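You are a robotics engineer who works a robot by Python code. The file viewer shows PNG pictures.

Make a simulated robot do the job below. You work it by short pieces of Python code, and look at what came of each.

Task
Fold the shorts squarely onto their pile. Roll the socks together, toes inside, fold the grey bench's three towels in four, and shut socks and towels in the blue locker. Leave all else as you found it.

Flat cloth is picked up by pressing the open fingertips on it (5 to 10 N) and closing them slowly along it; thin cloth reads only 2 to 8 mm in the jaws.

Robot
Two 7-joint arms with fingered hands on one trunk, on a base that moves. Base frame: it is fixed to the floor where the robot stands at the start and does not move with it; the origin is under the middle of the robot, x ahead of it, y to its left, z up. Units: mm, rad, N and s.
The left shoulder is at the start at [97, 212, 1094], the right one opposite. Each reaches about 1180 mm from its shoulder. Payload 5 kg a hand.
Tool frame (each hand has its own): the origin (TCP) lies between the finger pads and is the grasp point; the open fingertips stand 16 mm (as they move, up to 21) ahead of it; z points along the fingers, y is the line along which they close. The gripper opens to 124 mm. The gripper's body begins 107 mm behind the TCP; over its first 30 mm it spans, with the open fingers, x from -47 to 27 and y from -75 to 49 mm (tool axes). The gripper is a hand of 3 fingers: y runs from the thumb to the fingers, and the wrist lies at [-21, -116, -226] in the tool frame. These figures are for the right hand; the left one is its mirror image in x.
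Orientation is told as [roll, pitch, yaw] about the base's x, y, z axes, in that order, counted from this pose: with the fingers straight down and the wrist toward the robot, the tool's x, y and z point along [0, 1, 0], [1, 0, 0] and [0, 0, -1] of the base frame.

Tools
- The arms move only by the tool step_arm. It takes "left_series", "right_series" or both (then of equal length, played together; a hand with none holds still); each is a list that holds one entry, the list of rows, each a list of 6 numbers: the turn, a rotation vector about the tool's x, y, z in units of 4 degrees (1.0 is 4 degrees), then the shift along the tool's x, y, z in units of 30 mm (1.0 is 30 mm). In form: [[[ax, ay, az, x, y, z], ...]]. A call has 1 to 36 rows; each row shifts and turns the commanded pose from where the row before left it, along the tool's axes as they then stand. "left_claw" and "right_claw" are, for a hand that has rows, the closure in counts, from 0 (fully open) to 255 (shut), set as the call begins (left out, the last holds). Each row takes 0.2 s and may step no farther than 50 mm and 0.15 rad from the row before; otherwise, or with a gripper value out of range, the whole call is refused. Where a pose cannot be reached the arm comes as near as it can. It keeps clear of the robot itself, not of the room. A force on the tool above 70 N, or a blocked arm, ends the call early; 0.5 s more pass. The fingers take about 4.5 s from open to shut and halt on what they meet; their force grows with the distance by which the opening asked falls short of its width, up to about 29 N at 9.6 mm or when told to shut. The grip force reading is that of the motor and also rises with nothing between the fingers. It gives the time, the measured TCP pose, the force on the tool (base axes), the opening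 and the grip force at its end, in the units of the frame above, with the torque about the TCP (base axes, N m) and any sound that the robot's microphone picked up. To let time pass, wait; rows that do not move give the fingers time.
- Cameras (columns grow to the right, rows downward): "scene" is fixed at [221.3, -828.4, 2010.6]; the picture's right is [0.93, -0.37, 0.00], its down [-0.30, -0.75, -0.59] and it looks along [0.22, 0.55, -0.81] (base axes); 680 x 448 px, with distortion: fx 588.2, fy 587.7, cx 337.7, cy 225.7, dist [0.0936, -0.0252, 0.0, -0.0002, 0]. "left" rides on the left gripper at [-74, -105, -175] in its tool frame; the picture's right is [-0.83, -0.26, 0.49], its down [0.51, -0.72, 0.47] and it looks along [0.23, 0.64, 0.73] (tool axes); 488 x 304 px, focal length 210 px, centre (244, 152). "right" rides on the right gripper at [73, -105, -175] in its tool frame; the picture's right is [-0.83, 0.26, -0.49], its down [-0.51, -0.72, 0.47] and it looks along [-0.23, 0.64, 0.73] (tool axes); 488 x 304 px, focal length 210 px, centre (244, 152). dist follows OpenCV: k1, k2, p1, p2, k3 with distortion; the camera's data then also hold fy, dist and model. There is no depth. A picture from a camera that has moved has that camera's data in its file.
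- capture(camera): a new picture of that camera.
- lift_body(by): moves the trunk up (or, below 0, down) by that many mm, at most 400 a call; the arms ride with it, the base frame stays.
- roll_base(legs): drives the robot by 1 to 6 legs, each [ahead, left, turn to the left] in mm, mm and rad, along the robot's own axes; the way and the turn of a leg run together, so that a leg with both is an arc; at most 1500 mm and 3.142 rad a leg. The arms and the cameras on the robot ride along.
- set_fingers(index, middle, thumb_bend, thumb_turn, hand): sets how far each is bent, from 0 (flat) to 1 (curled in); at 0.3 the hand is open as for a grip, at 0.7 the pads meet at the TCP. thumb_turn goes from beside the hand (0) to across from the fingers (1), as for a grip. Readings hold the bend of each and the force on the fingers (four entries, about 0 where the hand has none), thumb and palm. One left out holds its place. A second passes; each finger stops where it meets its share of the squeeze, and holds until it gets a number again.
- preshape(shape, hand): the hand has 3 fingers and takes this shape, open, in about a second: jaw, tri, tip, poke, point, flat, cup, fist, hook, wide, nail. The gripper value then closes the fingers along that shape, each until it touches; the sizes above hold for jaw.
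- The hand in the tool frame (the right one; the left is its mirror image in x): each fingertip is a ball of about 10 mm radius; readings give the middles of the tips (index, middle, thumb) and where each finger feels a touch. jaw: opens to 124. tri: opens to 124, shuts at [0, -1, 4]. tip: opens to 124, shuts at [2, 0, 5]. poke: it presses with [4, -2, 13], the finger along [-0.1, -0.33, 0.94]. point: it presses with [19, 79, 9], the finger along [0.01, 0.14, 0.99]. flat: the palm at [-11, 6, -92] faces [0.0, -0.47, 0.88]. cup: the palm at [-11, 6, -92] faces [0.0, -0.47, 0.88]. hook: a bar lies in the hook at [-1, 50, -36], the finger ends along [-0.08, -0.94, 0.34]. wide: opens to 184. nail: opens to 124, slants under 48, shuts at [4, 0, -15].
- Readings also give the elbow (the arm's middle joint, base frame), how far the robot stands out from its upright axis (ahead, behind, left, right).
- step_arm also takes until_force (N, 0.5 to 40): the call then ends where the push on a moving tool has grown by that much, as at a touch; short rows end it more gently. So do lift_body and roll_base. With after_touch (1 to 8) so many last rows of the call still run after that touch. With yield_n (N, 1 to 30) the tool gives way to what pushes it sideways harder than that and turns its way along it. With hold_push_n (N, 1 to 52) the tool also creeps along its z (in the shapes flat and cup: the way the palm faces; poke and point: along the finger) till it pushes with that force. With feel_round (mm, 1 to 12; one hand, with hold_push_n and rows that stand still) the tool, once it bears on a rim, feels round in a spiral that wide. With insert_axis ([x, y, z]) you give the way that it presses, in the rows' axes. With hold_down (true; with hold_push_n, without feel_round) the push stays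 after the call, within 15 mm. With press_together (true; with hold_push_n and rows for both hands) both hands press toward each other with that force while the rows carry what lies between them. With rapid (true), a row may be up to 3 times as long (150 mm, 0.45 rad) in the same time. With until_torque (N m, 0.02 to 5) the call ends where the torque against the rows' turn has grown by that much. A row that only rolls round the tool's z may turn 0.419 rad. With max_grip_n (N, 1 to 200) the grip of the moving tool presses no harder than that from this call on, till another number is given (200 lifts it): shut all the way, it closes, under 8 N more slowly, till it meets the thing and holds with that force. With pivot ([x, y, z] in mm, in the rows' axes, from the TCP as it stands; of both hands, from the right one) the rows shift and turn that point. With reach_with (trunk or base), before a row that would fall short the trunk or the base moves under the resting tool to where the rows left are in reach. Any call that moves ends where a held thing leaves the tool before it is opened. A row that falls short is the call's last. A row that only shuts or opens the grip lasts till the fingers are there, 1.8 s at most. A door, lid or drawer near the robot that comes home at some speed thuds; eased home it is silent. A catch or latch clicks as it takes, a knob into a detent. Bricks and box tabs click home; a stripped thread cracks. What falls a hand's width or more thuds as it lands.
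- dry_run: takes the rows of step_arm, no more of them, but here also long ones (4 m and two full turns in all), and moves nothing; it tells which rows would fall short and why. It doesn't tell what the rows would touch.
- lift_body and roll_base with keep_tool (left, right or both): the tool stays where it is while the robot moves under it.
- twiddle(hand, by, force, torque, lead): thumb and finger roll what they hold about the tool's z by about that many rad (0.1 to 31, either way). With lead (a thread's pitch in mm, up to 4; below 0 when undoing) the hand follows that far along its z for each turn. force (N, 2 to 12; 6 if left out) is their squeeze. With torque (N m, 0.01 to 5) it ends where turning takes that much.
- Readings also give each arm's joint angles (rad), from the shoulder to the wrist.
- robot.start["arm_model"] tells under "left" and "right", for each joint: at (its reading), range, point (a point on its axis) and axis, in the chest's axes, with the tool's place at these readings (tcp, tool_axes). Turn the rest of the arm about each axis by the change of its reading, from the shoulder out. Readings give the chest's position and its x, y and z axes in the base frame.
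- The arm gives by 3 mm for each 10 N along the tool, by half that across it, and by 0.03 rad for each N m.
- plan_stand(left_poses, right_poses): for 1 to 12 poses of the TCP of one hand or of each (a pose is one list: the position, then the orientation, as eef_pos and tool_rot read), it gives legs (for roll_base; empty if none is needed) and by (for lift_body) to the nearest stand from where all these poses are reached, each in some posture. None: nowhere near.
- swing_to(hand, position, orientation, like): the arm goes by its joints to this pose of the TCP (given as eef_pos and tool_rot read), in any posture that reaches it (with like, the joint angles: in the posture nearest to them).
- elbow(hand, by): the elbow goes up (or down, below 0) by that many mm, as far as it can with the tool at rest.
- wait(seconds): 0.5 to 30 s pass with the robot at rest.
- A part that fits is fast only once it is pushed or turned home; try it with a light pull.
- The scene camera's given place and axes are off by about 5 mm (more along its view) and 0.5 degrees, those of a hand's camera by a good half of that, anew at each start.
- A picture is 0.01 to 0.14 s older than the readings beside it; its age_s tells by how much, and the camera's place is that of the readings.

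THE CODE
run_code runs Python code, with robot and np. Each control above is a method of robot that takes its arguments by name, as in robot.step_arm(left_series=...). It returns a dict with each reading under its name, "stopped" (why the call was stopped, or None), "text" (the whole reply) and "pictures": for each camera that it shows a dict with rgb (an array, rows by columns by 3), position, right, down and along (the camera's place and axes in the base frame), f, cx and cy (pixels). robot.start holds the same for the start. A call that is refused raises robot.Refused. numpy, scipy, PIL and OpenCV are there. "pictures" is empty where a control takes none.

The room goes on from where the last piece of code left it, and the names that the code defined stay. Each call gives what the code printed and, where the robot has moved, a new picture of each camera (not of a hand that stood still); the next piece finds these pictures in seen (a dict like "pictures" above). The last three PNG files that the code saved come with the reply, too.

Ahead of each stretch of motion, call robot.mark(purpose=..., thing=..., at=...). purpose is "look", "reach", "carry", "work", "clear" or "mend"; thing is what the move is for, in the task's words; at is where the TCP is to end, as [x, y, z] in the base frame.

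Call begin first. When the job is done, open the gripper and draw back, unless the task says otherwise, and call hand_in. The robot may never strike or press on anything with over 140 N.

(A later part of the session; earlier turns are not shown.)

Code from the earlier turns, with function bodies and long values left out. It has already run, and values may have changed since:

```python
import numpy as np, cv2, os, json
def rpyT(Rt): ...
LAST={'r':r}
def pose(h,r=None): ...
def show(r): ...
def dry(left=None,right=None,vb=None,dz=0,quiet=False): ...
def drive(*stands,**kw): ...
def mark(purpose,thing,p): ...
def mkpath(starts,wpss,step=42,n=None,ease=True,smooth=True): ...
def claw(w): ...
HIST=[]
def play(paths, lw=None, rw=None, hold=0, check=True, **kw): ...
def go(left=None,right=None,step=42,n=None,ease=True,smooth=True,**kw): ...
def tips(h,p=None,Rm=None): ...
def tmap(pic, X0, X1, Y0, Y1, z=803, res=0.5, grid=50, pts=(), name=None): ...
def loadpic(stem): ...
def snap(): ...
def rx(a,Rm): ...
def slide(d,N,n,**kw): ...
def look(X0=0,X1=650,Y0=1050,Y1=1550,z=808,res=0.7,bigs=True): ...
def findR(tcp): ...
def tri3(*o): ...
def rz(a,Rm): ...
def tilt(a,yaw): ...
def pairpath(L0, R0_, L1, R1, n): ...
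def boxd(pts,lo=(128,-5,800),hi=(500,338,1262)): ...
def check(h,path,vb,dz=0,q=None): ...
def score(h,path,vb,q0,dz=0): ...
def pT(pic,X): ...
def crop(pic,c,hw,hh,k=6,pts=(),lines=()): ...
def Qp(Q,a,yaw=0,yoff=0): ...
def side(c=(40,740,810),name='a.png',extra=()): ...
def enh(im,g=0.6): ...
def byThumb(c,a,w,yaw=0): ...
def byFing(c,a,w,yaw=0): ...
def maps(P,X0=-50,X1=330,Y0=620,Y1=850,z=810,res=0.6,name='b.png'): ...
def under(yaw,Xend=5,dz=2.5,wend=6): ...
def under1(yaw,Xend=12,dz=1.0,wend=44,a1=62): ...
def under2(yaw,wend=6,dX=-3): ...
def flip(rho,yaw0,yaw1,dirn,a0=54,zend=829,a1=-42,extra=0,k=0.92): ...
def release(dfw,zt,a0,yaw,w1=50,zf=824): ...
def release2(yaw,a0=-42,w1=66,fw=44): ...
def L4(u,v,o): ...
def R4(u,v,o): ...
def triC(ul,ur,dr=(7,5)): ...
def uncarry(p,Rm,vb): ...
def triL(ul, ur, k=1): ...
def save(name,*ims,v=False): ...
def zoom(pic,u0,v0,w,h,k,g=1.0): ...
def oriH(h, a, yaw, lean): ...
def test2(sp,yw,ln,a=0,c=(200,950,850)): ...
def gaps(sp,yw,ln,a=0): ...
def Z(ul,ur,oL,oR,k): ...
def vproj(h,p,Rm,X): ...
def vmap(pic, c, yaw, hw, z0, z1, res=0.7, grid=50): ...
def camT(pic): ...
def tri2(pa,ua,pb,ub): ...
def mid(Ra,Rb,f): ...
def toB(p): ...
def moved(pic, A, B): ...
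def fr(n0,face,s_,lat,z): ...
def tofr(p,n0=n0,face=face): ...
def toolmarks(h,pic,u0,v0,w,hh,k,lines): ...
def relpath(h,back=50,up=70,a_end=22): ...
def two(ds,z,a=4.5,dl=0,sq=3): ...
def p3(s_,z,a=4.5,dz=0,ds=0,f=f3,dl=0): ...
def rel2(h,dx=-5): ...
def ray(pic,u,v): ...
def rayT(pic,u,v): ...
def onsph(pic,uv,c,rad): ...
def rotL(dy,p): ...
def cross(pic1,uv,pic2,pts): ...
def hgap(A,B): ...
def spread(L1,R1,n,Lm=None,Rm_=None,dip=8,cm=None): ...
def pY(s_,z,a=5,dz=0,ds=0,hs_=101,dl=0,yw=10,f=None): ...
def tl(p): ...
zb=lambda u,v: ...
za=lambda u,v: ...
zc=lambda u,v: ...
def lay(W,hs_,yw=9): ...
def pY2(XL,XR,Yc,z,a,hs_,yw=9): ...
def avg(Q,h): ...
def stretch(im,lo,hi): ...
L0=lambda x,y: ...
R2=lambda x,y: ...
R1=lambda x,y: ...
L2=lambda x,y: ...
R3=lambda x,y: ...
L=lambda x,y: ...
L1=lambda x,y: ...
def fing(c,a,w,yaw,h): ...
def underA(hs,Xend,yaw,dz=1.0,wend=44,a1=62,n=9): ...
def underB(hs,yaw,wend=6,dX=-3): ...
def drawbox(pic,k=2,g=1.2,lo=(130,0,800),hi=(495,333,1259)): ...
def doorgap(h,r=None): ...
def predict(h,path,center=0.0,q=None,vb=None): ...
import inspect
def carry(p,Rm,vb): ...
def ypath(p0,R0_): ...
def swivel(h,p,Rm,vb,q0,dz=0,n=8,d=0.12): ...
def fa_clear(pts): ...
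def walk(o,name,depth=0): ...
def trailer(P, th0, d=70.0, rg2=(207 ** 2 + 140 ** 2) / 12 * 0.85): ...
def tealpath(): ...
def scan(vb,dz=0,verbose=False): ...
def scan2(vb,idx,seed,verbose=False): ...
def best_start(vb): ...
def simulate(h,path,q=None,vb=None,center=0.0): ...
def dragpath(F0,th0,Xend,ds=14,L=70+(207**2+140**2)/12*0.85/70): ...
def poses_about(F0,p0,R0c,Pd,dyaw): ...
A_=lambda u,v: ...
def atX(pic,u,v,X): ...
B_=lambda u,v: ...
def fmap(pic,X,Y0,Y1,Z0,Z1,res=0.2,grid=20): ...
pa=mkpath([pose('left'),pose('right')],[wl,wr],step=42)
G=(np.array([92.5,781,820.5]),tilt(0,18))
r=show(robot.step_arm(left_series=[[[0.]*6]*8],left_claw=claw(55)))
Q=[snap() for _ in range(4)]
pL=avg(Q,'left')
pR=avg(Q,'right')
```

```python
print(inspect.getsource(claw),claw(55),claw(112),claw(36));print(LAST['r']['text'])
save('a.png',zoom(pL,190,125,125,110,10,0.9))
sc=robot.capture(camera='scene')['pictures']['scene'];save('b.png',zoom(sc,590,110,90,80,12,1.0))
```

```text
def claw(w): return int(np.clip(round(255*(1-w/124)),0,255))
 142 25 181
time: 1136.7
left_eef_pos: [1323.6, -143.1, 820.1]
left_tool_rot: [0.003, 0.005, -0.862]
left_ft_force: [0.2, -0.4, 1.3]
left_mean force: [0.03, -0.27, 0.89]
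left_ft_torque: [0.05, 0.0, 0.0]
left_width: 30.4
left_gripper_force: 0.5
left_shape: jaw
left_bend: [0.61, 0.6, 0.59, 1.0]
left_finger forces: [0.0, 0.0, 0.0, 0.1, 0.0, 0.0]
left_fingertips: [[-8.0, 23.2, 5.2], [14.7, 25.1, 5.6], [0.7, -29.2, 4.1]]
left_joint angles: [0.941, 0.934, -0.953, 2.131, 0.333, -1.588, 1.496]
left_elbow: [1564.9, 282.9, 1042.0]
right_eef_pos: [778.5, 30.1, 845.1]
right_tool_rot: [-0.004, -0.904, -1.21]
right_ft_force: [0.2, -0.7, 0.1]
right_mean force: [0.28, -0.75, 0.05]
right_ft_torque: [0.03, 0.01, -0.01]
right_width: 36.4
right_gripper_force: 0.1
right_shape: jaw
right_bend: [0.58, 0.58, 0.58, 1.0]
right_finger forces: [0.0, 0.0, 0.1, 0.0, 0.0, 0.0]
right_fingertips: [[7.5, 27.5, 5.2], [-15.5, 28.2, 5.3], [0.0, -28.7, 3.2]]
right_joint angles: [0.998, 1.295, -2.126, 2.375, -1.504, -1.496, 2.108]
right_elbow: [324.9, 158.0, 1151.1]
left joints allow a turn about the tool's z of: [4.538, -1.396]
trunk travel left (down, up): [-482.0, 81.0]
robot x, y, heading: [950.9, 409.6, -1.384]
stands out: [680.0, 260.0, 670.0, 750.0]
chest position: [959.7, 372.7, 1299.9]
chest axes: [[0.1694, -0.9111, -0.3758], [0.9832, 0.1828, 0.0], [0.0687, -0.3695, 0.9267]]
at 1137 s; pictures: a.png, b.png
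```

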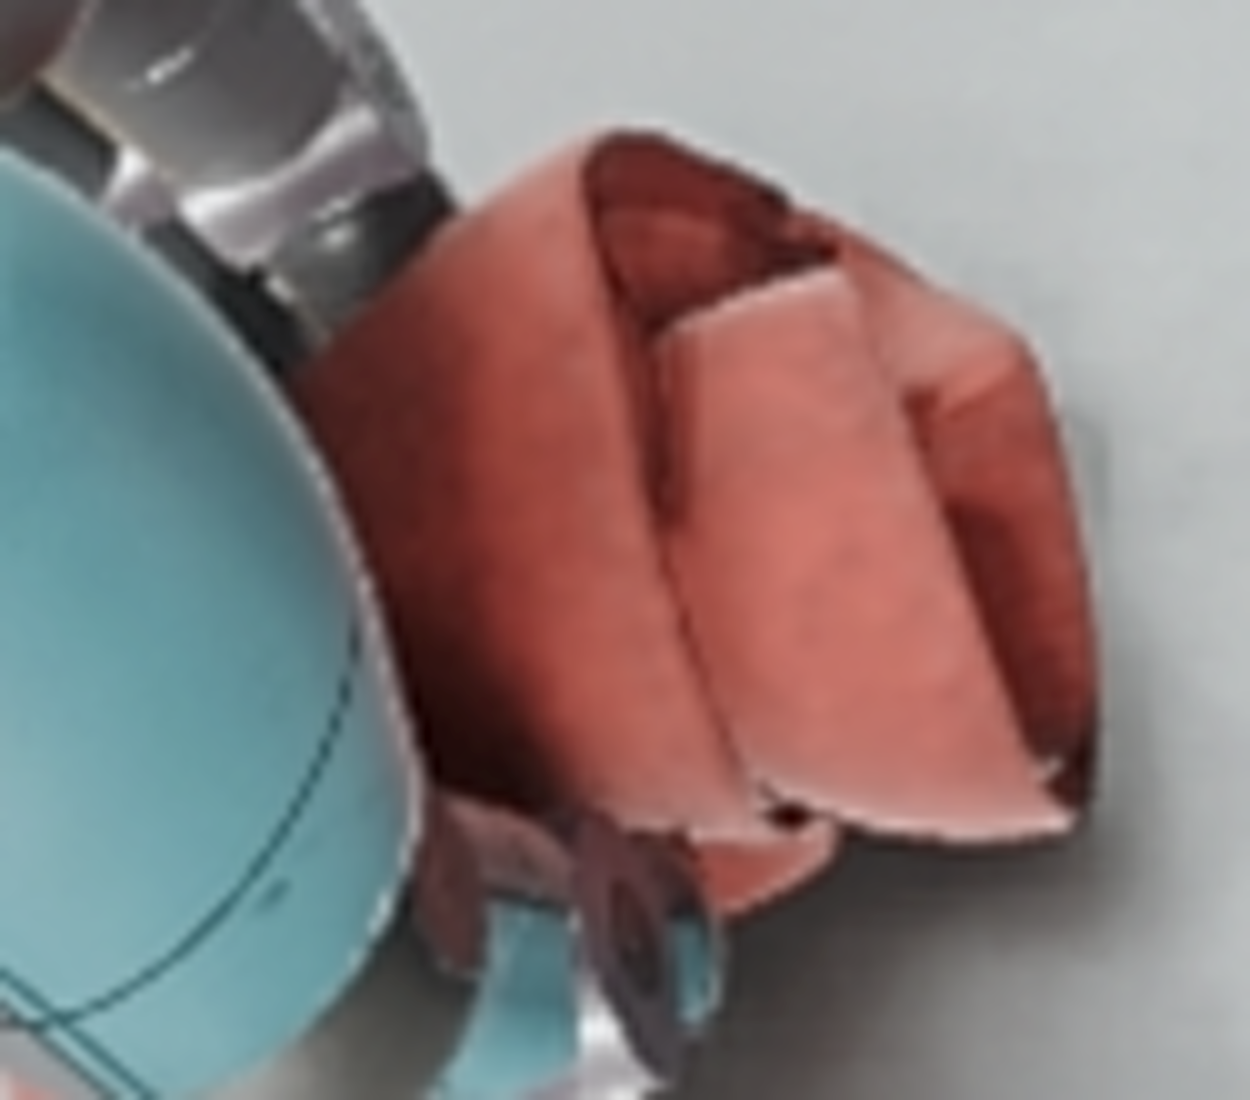

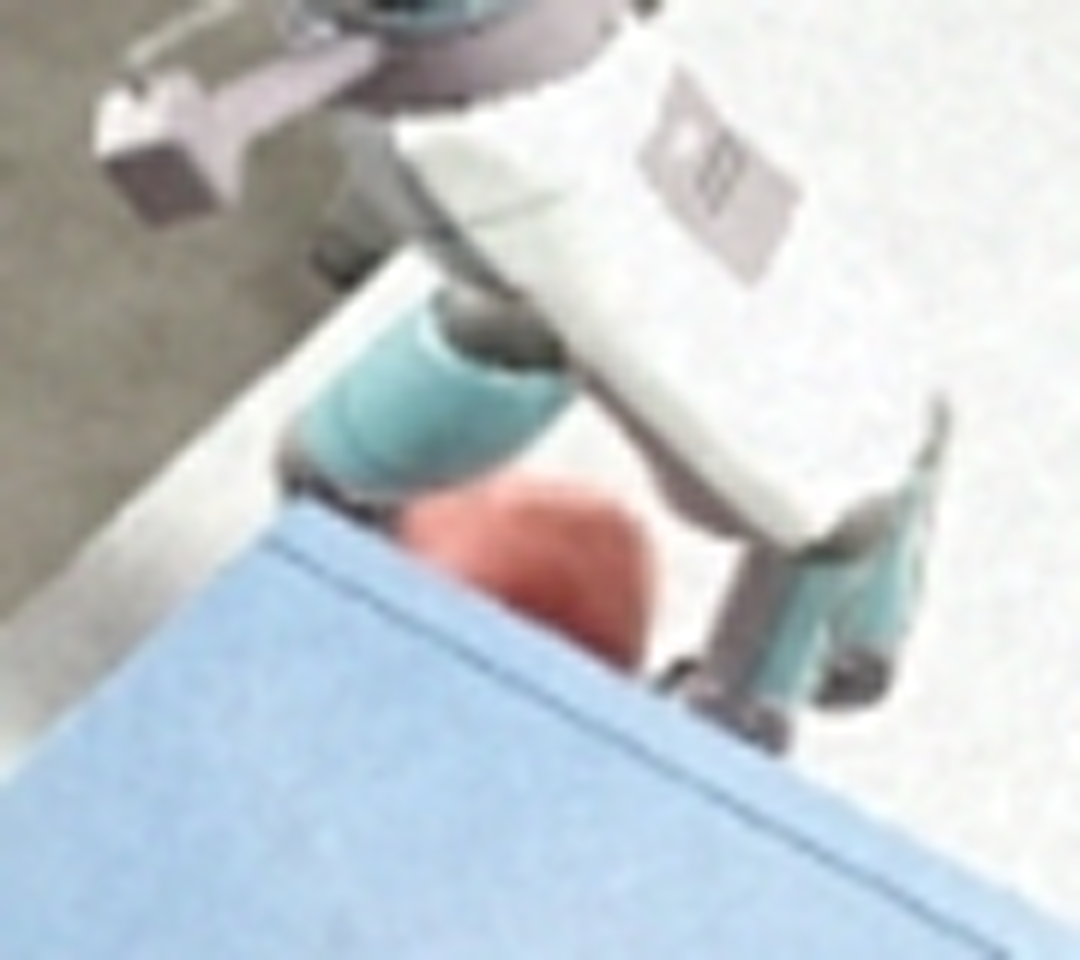

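```python
P_before=pL
p,Rm=pose('left')
mark('carry','socks',(215,95,835))
r=go(left=[(p+[0,0,25],Rm)],n=5)
print(r['left_fingertips'])
Q=[snap() for _ in range(4)];pL=avg(Q,'left');pR=avg(Q,'right')
save('a.png',zoom(P_before,180,120,135,145,6,0.9),zoom(pL,180,120,135,145,6,0.9))
save('c.png',zoom(pR,0,0,122,110,8,1.0))
```

```text
t 1138.2 stopped: None base [-561.3  648. ] -11.8 chest z 1299.9
  L [ 92.1 781.2 845.4] rpy [ 0.2  0.3 18.1] F [0.1 0.3 0. ] w 26.6 g 0.7 ff [0.0, 0.0, 0.0, 0.0, 0.0, 0.0] elb [-205.3 1168.5 1048.1]
  R [-276.5  343.5  845. ] rpy [ -0.2 -51.8  -1.8] F [ 0.8  0.  -0.1] w 36.4 g 0.0 ff [0.2, 0.0, 0.0, 0.0, 0.0, 0.0] elb [-568.4  -26.6 1151.1]
  > left joints allow a turn about the tool's z of: [4.538, -0.524]
[[-8.2, 19.6, 5.4], [15.3, 21.4, 4.4], [-0.5, -26.0, 3.0]]
at 1138 s; pictures: scene, left, a.png, c.png
```

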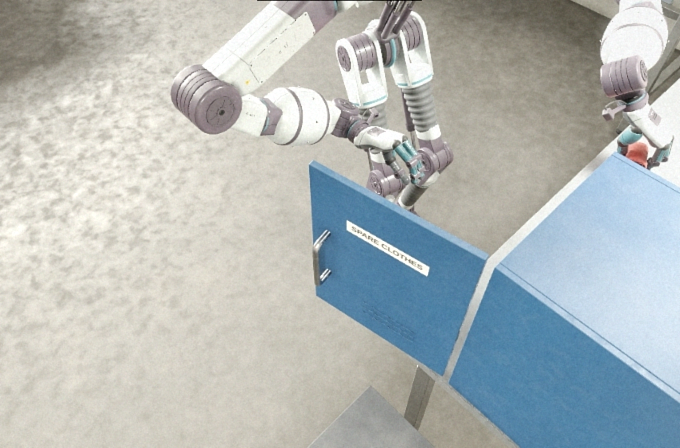

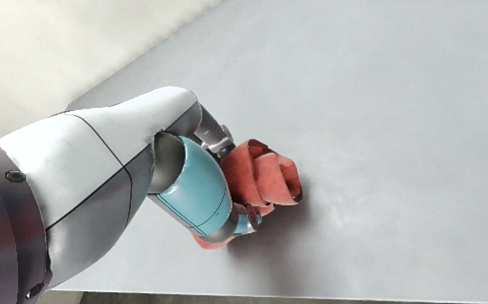

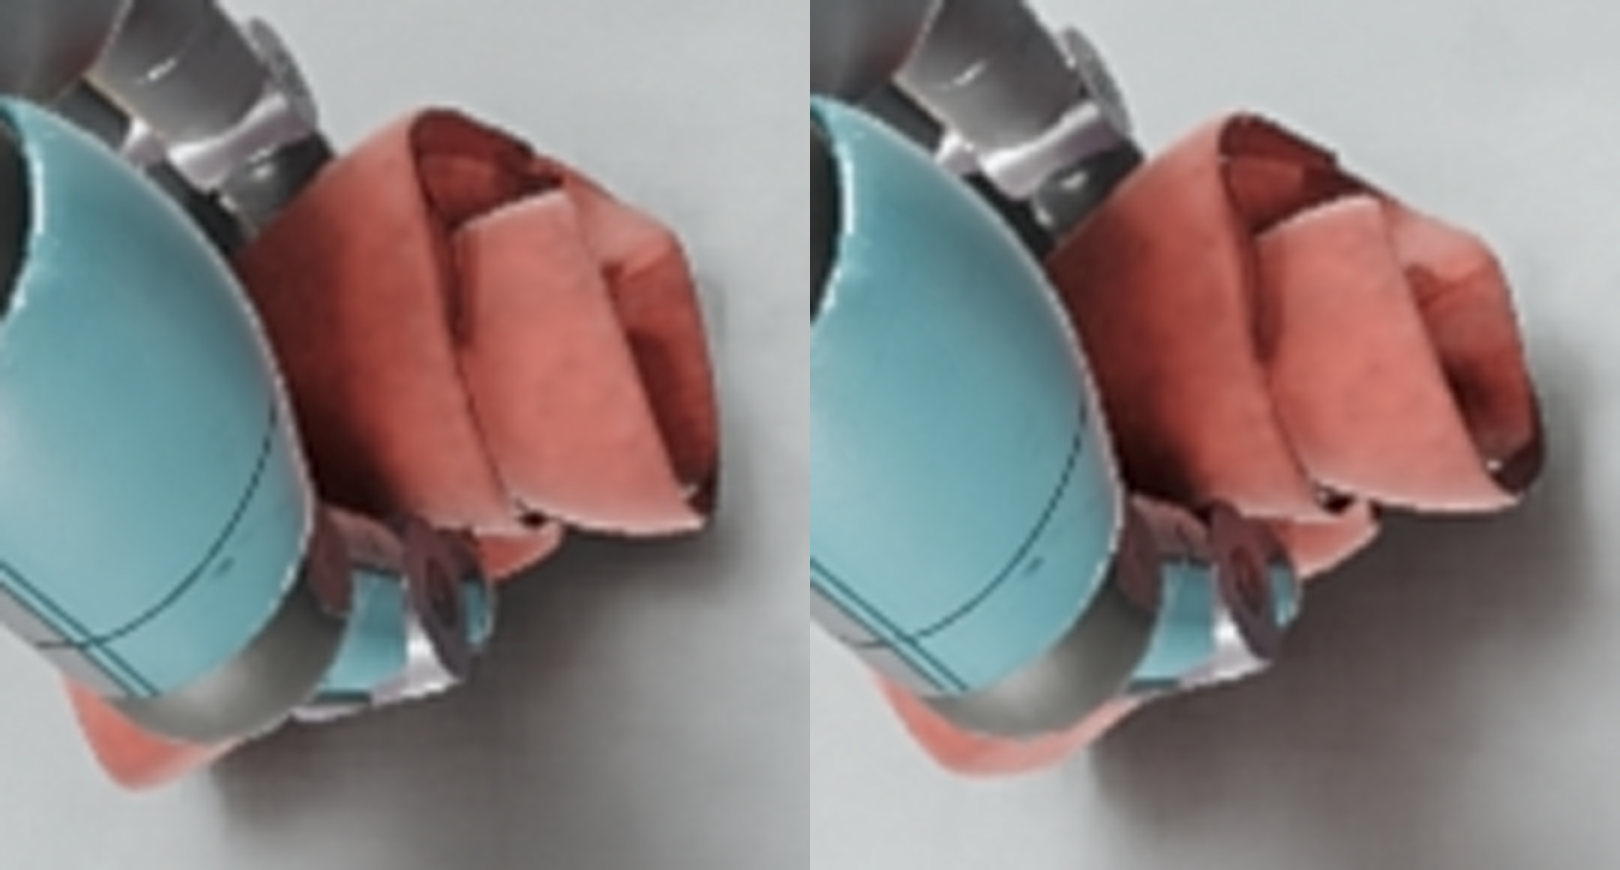

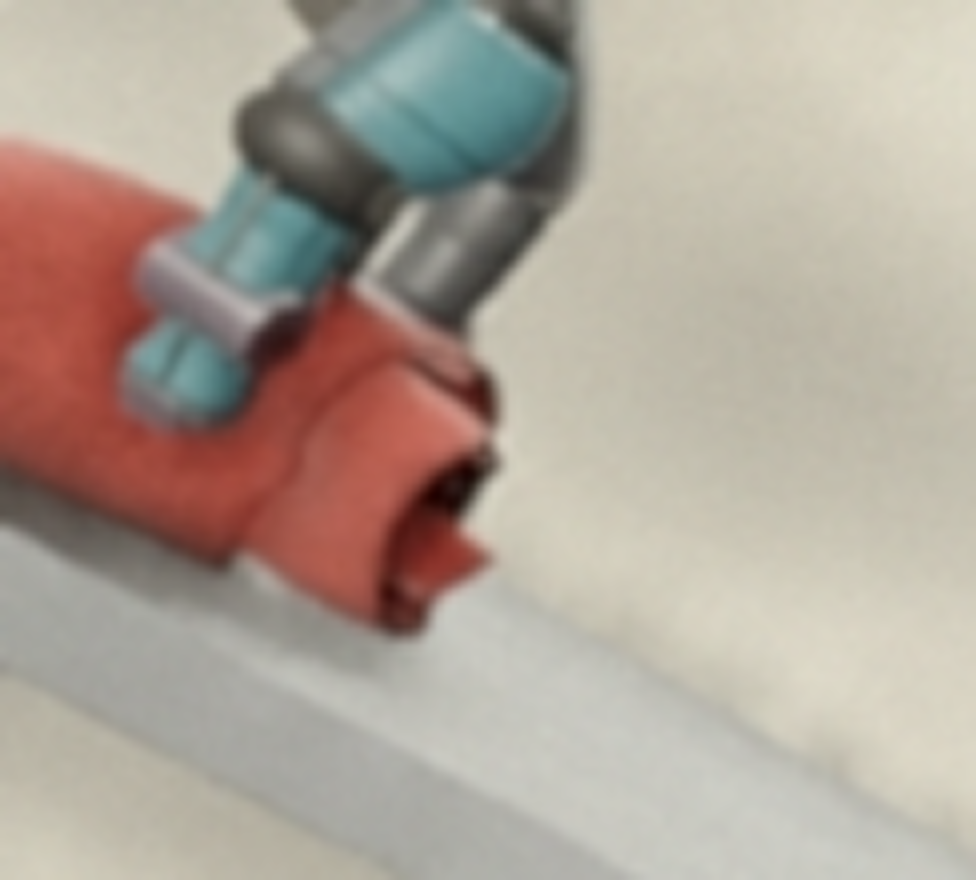

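```python
LIFT=(np.array([70,765,935.]),tilt(8,8))
for VD in((-620,310,-10),(-640,280,-8),(-660,280,-5)):
    s=carry(*LIFT,VD);print(VD,s[0].round(),rpyT(s[1]),'R',carry(*pose('right'),VD)[0].round())
    wp=[((30,230,935),tilt(14,-8)),((120,105,925),tilt(18,-16)),((262,88,905),tilt(18,-18))]
    pa=mkpath([s],[wp],step=60,ease=False)[0]
    ext=[((262,88,880),tilt(17,-18)),((235,92,858),tilt(11,-18)),((207,96,835),tilt(3,-18))]
    q=simulate('left',[LIFT])[0][0]
    predict('left',pa[1::2]+pa[-1:]+ext,vb=VD,q=q)
    print([hgap(x,carry(*pose('right'),VD))[0] for x in pa])
```

```text
(-620, 310, -10) [  7. 447. 935.] [-0.  -8.   9.8] R [-326.   15.  845.]
[ 13. 338. 935.] [1.1, 0.79, -1.02, 2.3, 0.22, -1.68, 1.31] err 0 elb [-226.  780. 1033.] door 394 Lwall 276 hand R/L/floor None
[ 28. 240. 935.] [1.16, 0.62, -1.1, 2.2, 0.15, -1.63, 1.22] err 0 elb [-189.  707. 1013.] door 319 Lwall 267 hand R/L/floor None
[ 74. 141. 931.] [1.23, 0.45, -1.15, 1.99, 0.12, -1.5, 1.16] err 0 elb [-157.  626. 1010.] door 231 Lwall 237 hand R/L/floor (120, 159, 164)
[154.  97. 921.] [1.3, 0.38, -1.15, 1.75, 0.15, -1.3, 1.09] err 0 elb [-136.  588. 1024.] door 185 Lwall 180 hand R/L/floor (48, 167, 87)
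[262.  88. 905.] [1.38, 0.31, -1.14, 1.42, 0.23, -1.07, 0.98] err 0 elb [-115.  551. 1050.] door 160 Lwall 104 hand R/L/floor (37, 102, 71)
[262.  88. 905.] [1.38, 0.31, -1.14, 1.42, 0.23, -1.07, 0.98] err 0 elb [-115.  551. 1050.] door 160 Lwall 104 hand R/L/floor (37, 102, 71)
[262  88 880] [1.36, 0.3, -1.15, 1.39, 0.23, -1.04, 0.98] err 0 elb [-119.  547. 1043.] door 159 Lwall 104 hand R/L/floor (37, 103, 46)
[235  92 858] [1.35, 0.3, -1.16, 1.41, 0.32, -1.11, 0.95] err 0 elb [-121.  549. 1039.] door 157 Lwall 110 hand R/L/floor (39, 106, 24)
[207  96 835] [1.35, 0.29, -1.16, 1.39, 0.43, -1.19, 0.91] err 0 elb [-121.  544. 1038.] door 152 Lwall 113 hand R/L/floor (41, 111, 1)
[348, 313, 285, 263, 247, 248, 265, 296, 338, 389]
(-640, 280, -8) [-18. 439. 935.] [ 0.  -8.  11.8] R [-336.   -5.  845.]
[ -3. 333. 935.] [1.1, 0.8, -1.01, 2.3, 0.23, -1.65, 1.29] err 0 elb [-265.  769. 1037.] door 390 Lwall 292 hand R/L/floor None
[ 27. 238. 935.] [1.17, 0.64, -1.08, 2.17, 0.19, -1.56, 1.19] err 0 elb [-224.  701. 1020.] door 317 Lwall 268 hand R/L/floor None
[ 78. 140. 930.] [1.24, 0.47, -1.13, 1.96, 0.15, -1.44, 1.12] err 0 elb [-187.  620. 1014.] door 229 Lwall 240 hand R/L/floor (119, 160, 164)
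[154.  97. 921.] [1.3, 0.39, -1.14, 1.72, 0.18, -1.25, 1.05] err 0 elb [-165.  579. 1028.] door 185 Lwall 186 hand R/L/floor (48, 167, 87)
[262.  88. 905.] [1.39, 0.3, -1.13, 1.38, 0.27, -1.01, 0.93] err 0 elb [-141.  536. 1054.] door 160 Lwall 112 hand R/L/floor (37, 102, 71)
[262.  88. 905.] [1.39, 0.3, -1.13, 1.38, 0.27, -1.01, 0.93] err 0 elb [-141.  536. 1054.] door 160 Lwall 112 hand R/L/floor (37, 102, 71)
[262  88 880] [1.37, 0.29, -1.14, 1.35, 0.26, -0.99, 0.93] err 0 elb [-144.  532. 1047.] door 159 Lwall 112 hand R/L/floor (37, 103, 46)
[235  92 858] [1.36, 0.29, -1.15, 1.37, 0.35, -1.06, 0.9] err 0 elb [-146.  534. 1044.] door 157 Lwall 118 hand R/L/floor (39, 106, 24)
[207  96 835] [1.37, 0.29, -1.16, 1.35, 0.47, -1.14, 0.85] err 0 elb [-146.  529. 1044.] door 152 Lwall 121 hand R/L/floor (41, 111, 1)
[350, 319, 295, 278, 265, 264, 278, 309, 350, 401]
(-660, 280, -5) [-47. 471. 935.] [ 0.  -8.  14.8] R [-341.   11.  845.]
[-25. 370. 935.] [1.1, 0.81, -1.01, 2.29, 0.24, -1.65, 1.29] err 0 elb [-311.  789. 1038.] door 421 Lwall 316 hand R/L/floor None
[  9. 276. 935.] [1.17, 0.64, -1.08, 2.17, 0.2, -1.57, 1.19] err 0 elb [-266.  722. 1021.] door 348 Lwall 282 hand R/L/floor None
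[ 53. 184. 934.] [1.24, 0.49, -1.13, 1.99, 0.18, -1.46, 1.11] err 0 elb [-227.  651. 1017.] door 270 Lwall 256 hand R/L/floor None
[116. 106. 926.] [1.3, 0.35, -1.16, 1.75, 0.17, -1.28, 1.05] err 0 elb [-199.  585. 1024.] door 199 Lwall 220 hand R/L/floor (57, 181, 92)
[206.  90. 913.] [1.37, 0.27, -1.15, 1.47, 0.24, -1.08, 0.96] err 0 elb [-177.  548. 1046.] door 171 Lwall 155 hand R/L/floor (40, 158, 79)
[262.  88. 905.] [1.42, 0.22, -1.15, 1.27, 0.29, -0.96, 0.89] err 0 elb [-164.  521. 1063.] door 160 Lwall 119 hand R/L/floor (37, 102, 71)
[262  88 880] [1.4, 0.2, -1.16, 1.23, 0.29, -0.93, 0.89] err 0 elb [-168.  515. 1056.] door 159 Lwall 119 hand R/L/floor (37, 103, 46)
[235  92 858] [1.4, 0.21, -1.17, 1.25, 0.38, -1.01, 0.85] err 0 elb [-170.  518. 1053.] door 157 Lwall 125 hand R/L/floor (39, 106, 24)
[207  96 835] [1.4, 0.2, -1.18, 1.24, 0.49, -1.1, 0.8] err 0 elb [-169.  513. 1053.] door 152 Lwall 128 hand R/L/floor (41, 111, 1)
[353, 324, 300, 283, 271, 263, 266, 282, 313, 355, 405]
at 1138 s; pictures: none, as the robot has not moved
```

```python
P_before=pL
p,Rm=pose('left')
r=go(left=[(p+[-3,-2,45],tilt(2,16)),LIFT],n=8)
print(r['left_fingertips'])
Q=[snap() for _ in range(4)];pL=avg(Q,'left');pR=avg(Q,'right');sc=robot.capture(camera='scene')['pictures']['scene']
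save('a.png',zoom(P_before,180,120,135,145,6,0.9),zoom(pL,180,120,135,145,6,0.9))
save('c.png',zoom(pR,0,0,122,110,8,1.0),zoom(sc,590,80,90,90,9,1.0))
```

```text
t 1140.4 stopped: None base [-561.3  648. ] -11.8 chest z 1299.8
  L [ 69.7 764.8 934.5] rpy [-0.1 -8.1  7.8] F [ 0.3 -0.  -0.2] w 26.6 g 0.7 ff [0.1, 0.0, 0.0, 0.0, 0.1, 0.1] elb [-202.1 1187.7 1079. ]
  R [-276.7  343.6  845. ] rpy [ -0.2 -51.8  -1.8] F [ 0.6 -0.1 -0.1] w 36.4 g 0.1 ff [0.1, 0.0, 0.1, 0.0, 0.0, 0.1] elb [-568.4  -26.6 1151.1]
  > left joints allow a turn about the tool's z of: [4.712, -0.524]
[[-8.2, 19.6, 5.4], [15.3, 21.4, 4.4], [-0.5, -26.0, 3.0]]
at 1141 s; pictures: scene, left, a.png, c.png
```

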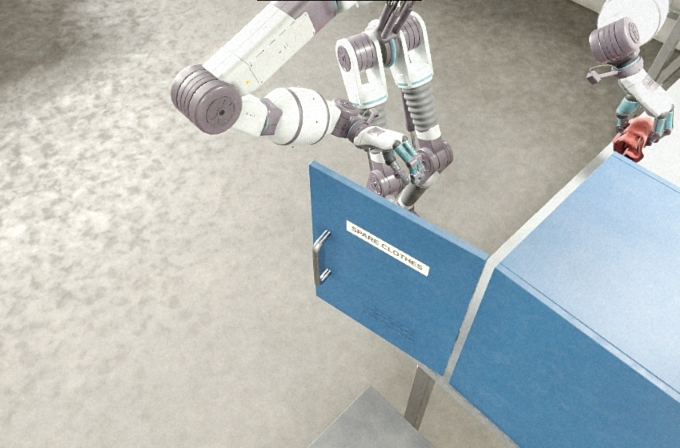

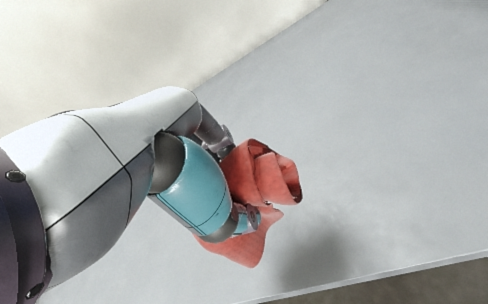

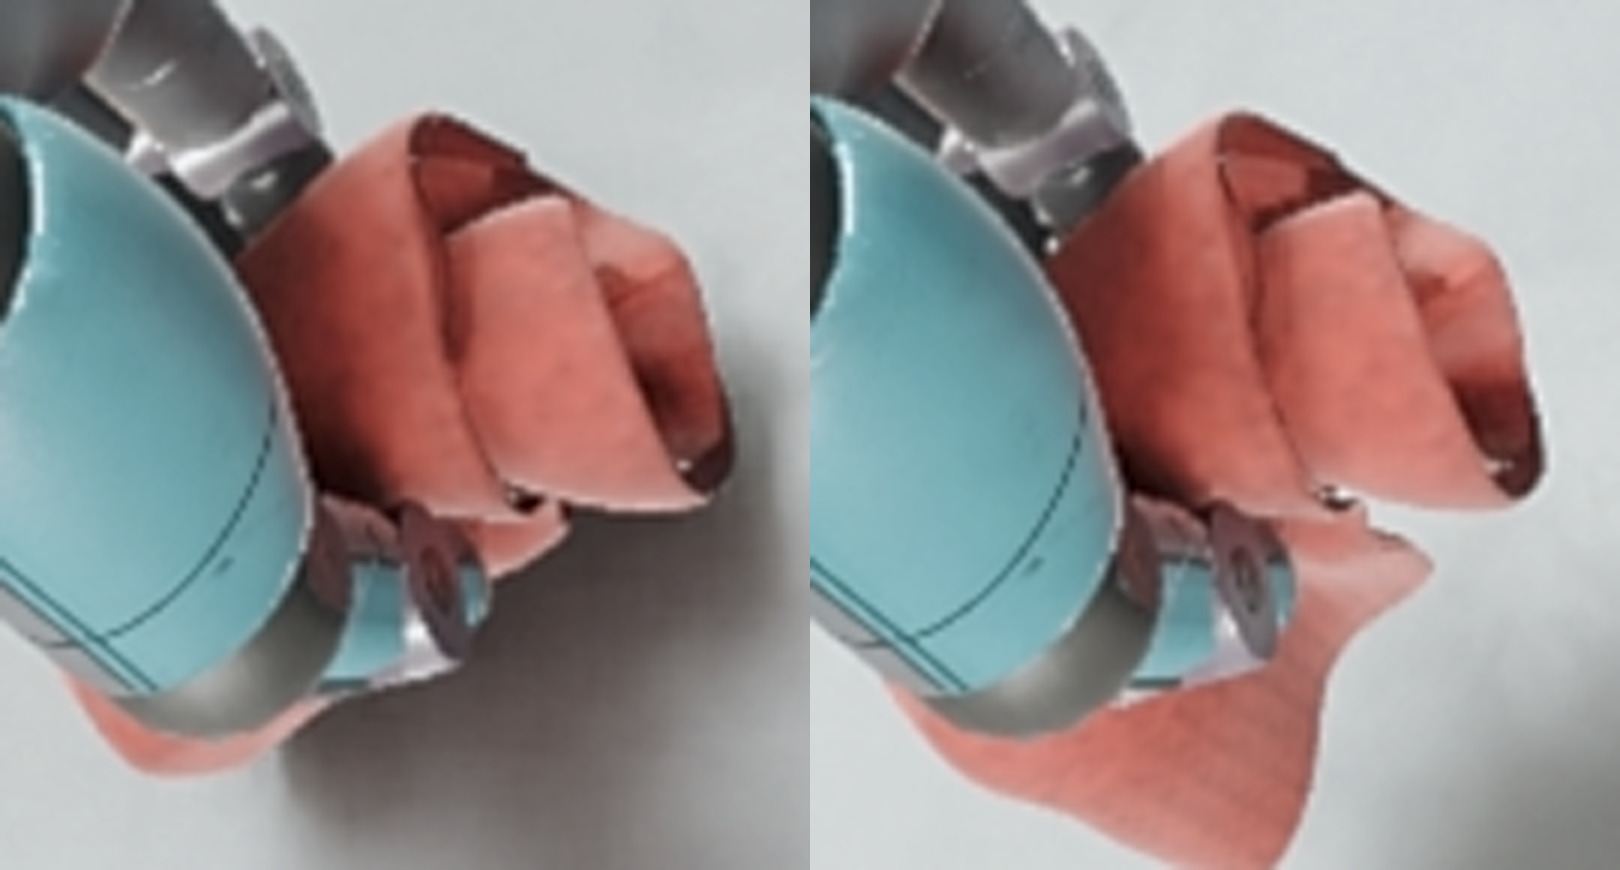

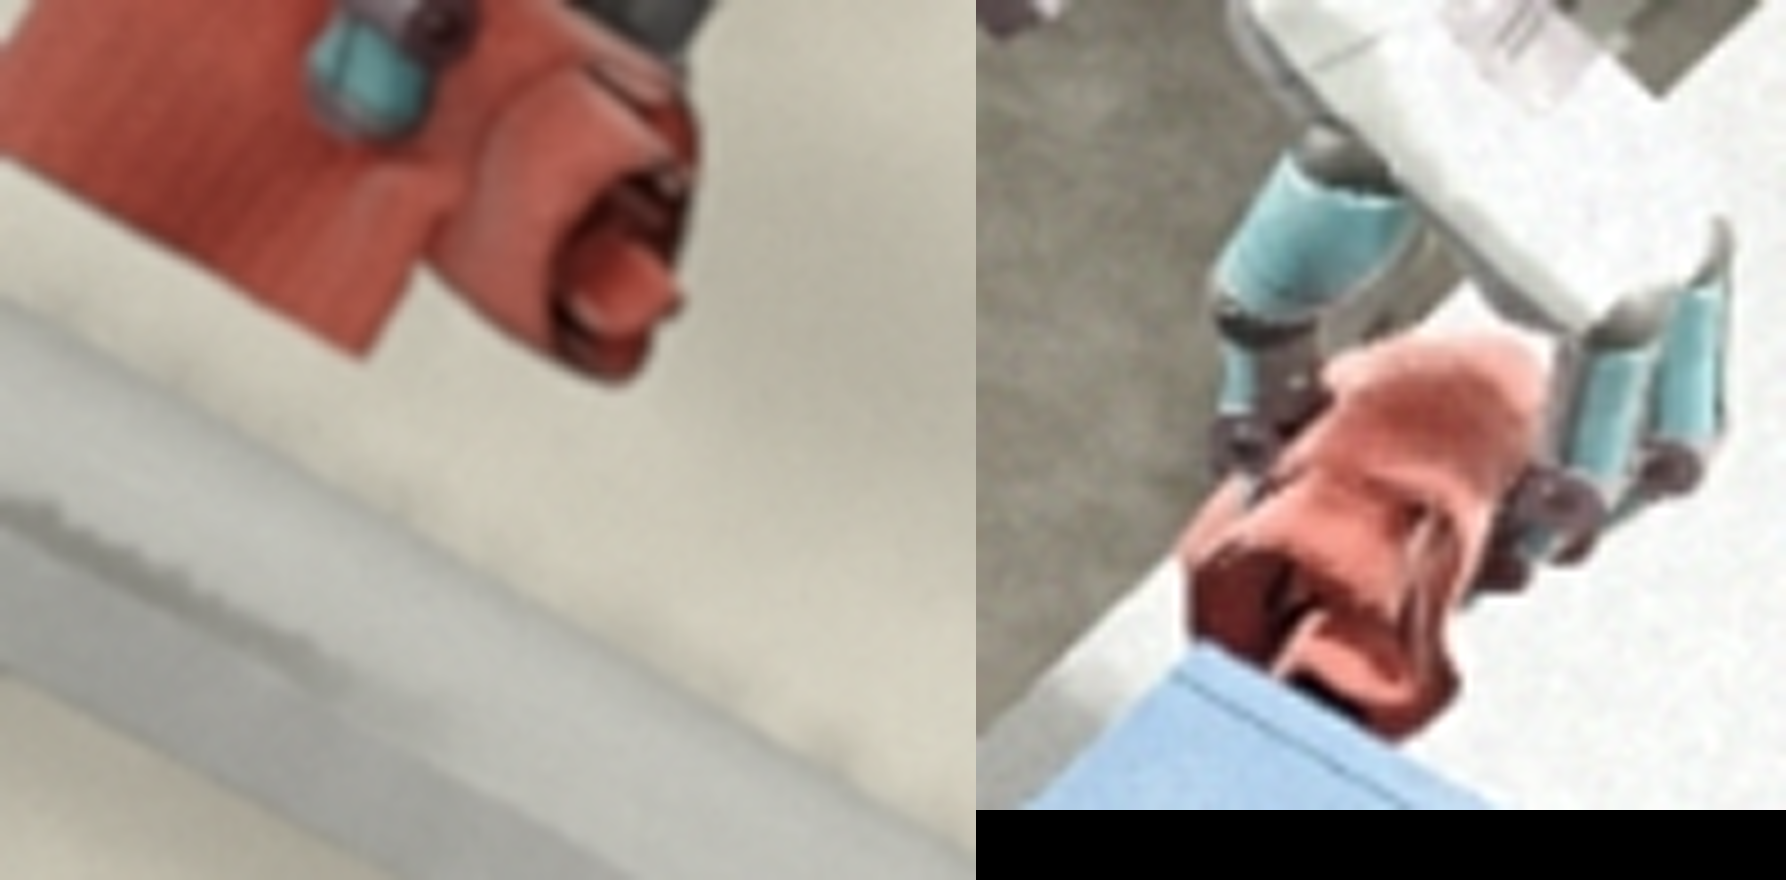

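```python
p,Rm=pose('left')
X,e=tri2(pL,(283.3,214.3),pR,(45.4,44.6));print('cuff right corner',(Rm.T@(X-p)).round(),(X-p).round(),e)
X,e=tri2(pL,(180+(1535-810)/6,120+480/6),pR,(610/8,380/8));print('inner right end bottom',(Rm.T@(X-p)).round(),e)
o_,d_=rayT(pL,253.5,268)
for dz in(-30,-40,-50,-60): X=o_+d_*(p[2]+dz-o_[2])/d_[2];print('cuff left corner',(Rm.T@(X-p)).round(),pT(pR,X).round())
save('a.png',zoom(pL,170,120,150,160,7,0.9))
```

```text
cuff right corner [-13. -15.  59.] [ -5. -14. -61.] [5.8, 5.8]
inner right end bottom [-50. -18.  30.] [2.6, 2.6]
cuff left corner [ 19. -60.  22.] [[25. 12.]]
cuff left corner [ 24. -58.  32.] [[20. 16.]]
cuff left corner [ 29. -56.  43.] [[15. 19.]]
cuff left corner [ 33. -53.  53.] [[10. 22.]]
at 1141 s; pictures: a.png
```

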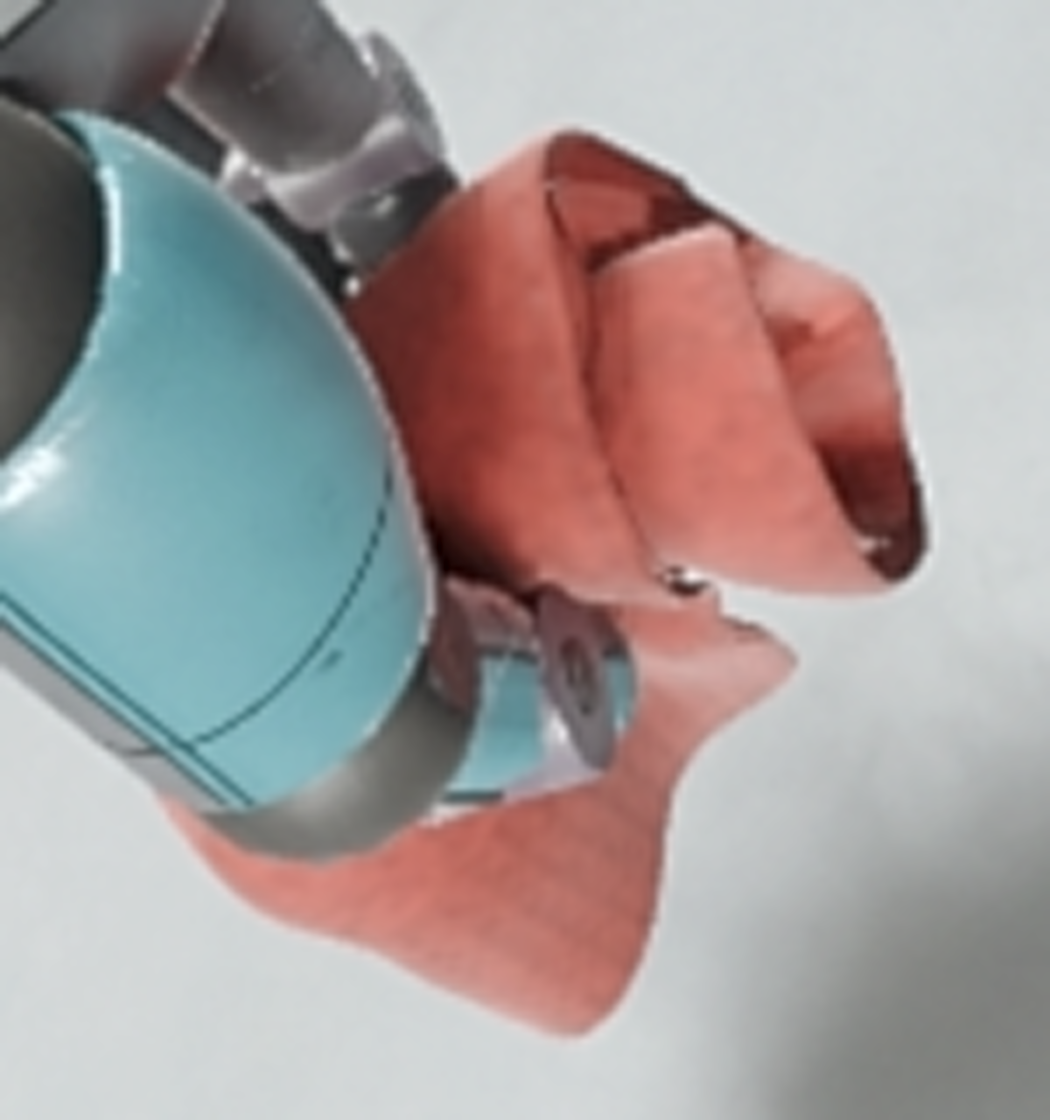

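```python
VD=(-635,285,-8)
P_before=pL
r=drive(VD);HIST.append(r)
Q=[snap() for _ in range(4)];pL=avg(Q,'left');pR=avg(Q,'right')
save('a.png',zoom(P_before,180,120,135,160,5,0.9),zoom(pL,180,120,135,160,5,0.9))
save('b.png',zoom(pR,0,0,300,200,5,1.0))
```

```text
t 1144.6 stopped: None base [-634.6  297.2] -8.4 chest z 1300.0
  L [-12.2 447.  934.2] rpy [-0.2 -8.  11.3] F [ 0.3  0.1 -0.1] w 26.6 g 0.2 ff [0.0, 0.0, 0.0, 0.0, 0.0, 0.0] elb [-308.4  851.8 1079. ]
  R [-331.8    5.8  845.3] rpy [ -0.3 -51.8   1.7] F [ 0.6  0.3 -0.3] w 36.4 g 0.1 ff [0.0, 0.1, 0.1, 0.0, 0.0, 0.0] elb [-601.4 -383.  1151.1]
at 1145 s; pictures: scene, right, left, a.png, b.png
```

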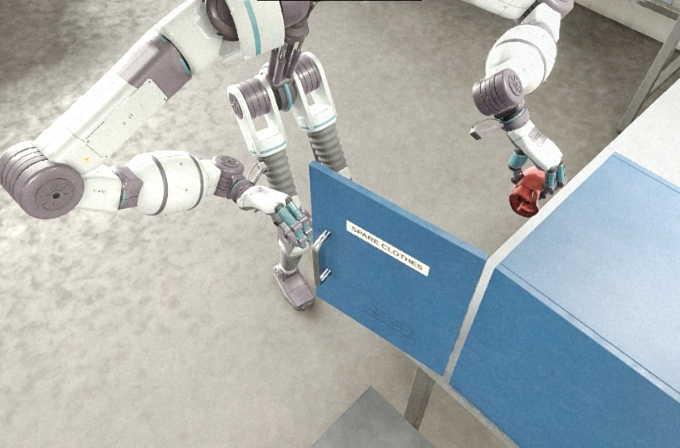

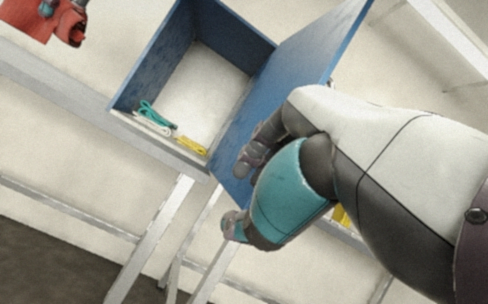

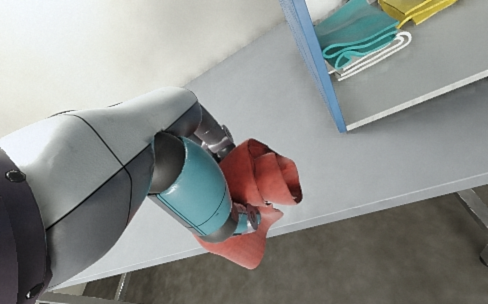

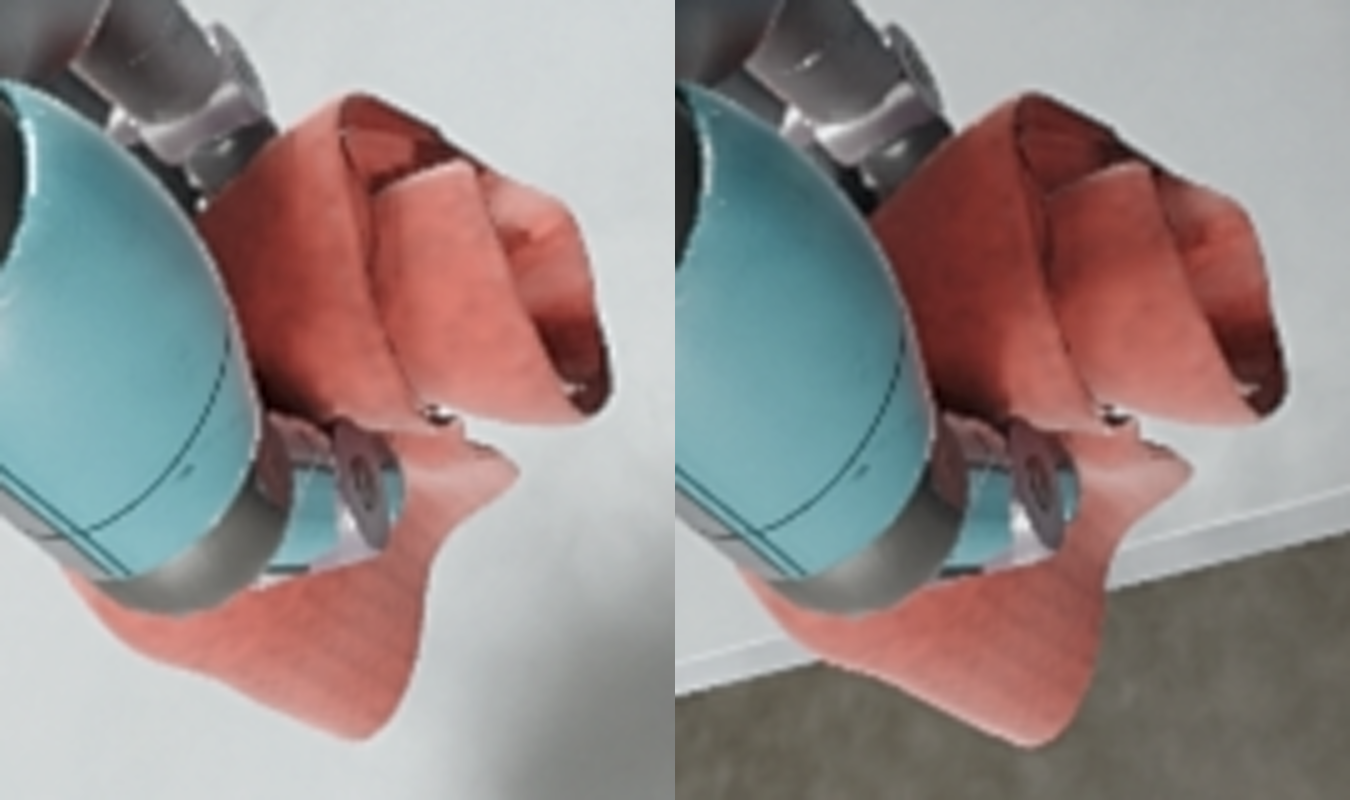

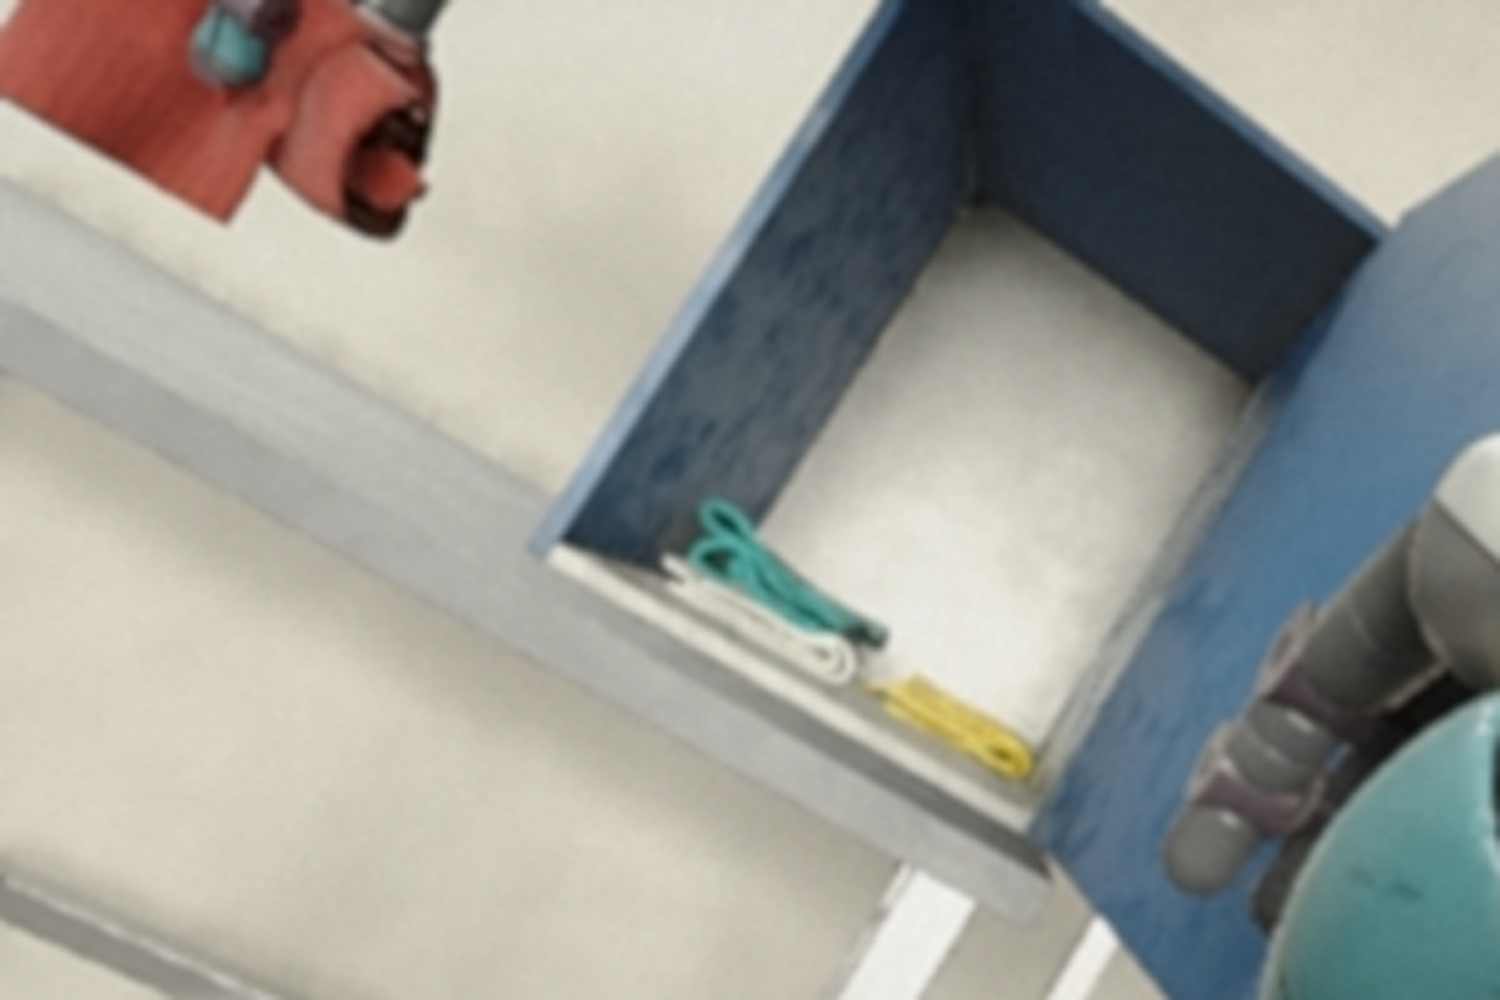

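```python
wp=[((25,260,935),tilt(22,-2)),((125,115,927),tilt(38,-13)),((275,86,906),tilt(46,-15))]
pa=mkpath([pose('left')],[wp],step=32)[0];print(len(pa))
ext=[((274,86,888),tilt(46,-15)),((245,92,872),tilt(46,-15)),((210,99,850),tilt(42,-15)),((212,99,836),tilt(5,-15))]
predict('left',pa[3::4]+pa[-1:]+ext)
print(dry(left=pa+ext,quiet=True),min(hgap(x,pose('right'))[0] for x in pa))
P_before=pL
r=play({'left':pa})
Q=[snap() for _ in range(4)];pL=avg(Q,'left');pR=avg(Q,'right')
save('a.png',zoom(pL,150,110,260,194,5,1.0))
save('b.png',zoom(pR,120,80,120,100,10,1.0))
```

```text
20
[ -2. 354. 935.] [1.07, 0.82, -1.03, 2.32, 0.13, -1.67, 1.34] err 0 elb [-267.  785. 1032.] door 405 Lwall 305 hand R/L/floor None
[ 29. 248. 935.] [1.13, 0.63, -1.15, 2.2, -0.07, -1.59, 1.28] err 0 elb [-228.  707. 1003.] door 322 Lwall 298 hand R/L/floor None
[ 90. 142. 930.] [1.18, 0.47, -1.23, 1.97, -0.26, -1.37, 1.3] err 0 elb [-200.  633.  992.] door 238 Lwall 271 hand R/L/floor None
[178.  98. 920.] [1.23, 0.4, -1.24, 1.71, -0.39, -1.11, 1.37] err 0 elb [-182.  596.  998.] door 197 Lwall 212 hand R/L/floor (56, 158, 87)
[275.  86. 906.] [1.27, 0.32, -1.23, 1.42, -0.5, -0.88, 1.49] err 0 elb [-166.  558. 1008.] door 174 Lwall 146 hand R/L/floor (46, 119, 73)
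[275.  86. 906.] [1.27, 0.32, -1.23, 1.42, -0.5, -0.88, 1.49] err 0 elb [-166.  558. 1008.] door 174 Lwall 146 hand R/L/floor (46, 119, 73)
[274  86 888] [1.26, 0.31, -1.23, 1.39, -0.54, -0.86, 1.52] err 0 elb [-170.  554. 1001.] door 175 Lwall 148 hand R/L/floor (46, 119, 55)
[245  92 872] [1.21, 0.34, -1.24, 1.46, -0.57, -0.9, 1.53] err 0 elb [-184.  569.  988.] door 186 Lwall 167 hand R/L/floor (52, 147, 39)
[210  99 850] [1.18, 0.37, -1.25, 1.53, -0.5, -0.95, 1.48] err 0 elb [-194.  584.  980.] door 197 Lwall 188 hand R/L/floor (57, 155, 17)
[212  99 836] [1.41, 0.29, -1.25, 1.36, 0.44, -1.14, 0.99] err 0 elb [-130.  540. 1059.] door 152 Lwall 119 hand R/L/floor (47, 112, 2)
every row is in reach 213
t 1149.1 stopped: None base [-634.7  296.9] -8.4 chest z 1300.0
  L [274.3  85.3 905.8] rpy [  0.  -45.7 -15.2] F [ 0.6 -0.1 -0.6] w 26.6 g 0.8 ff [0.0, 0.0, 0.1, 0.0, 0.1, 0.0] elb [-163.9  558.1 1012.2]
  R [-332.2    4.8  844.9] rpy [ -0.2 -51.8   1.7] F [ 0.6  0.1 -0.1] w 36.4 g 0.0 ff [0.1, 0.0, 0.1, 0.1, 0.0, 0.1] elb [-601.4 -383.  1151.1]
  > left joints allow a turn about the tool's z of: [5.934, -2.793]
at 1149 s; pictures: scene, left, a.png, b.png
```

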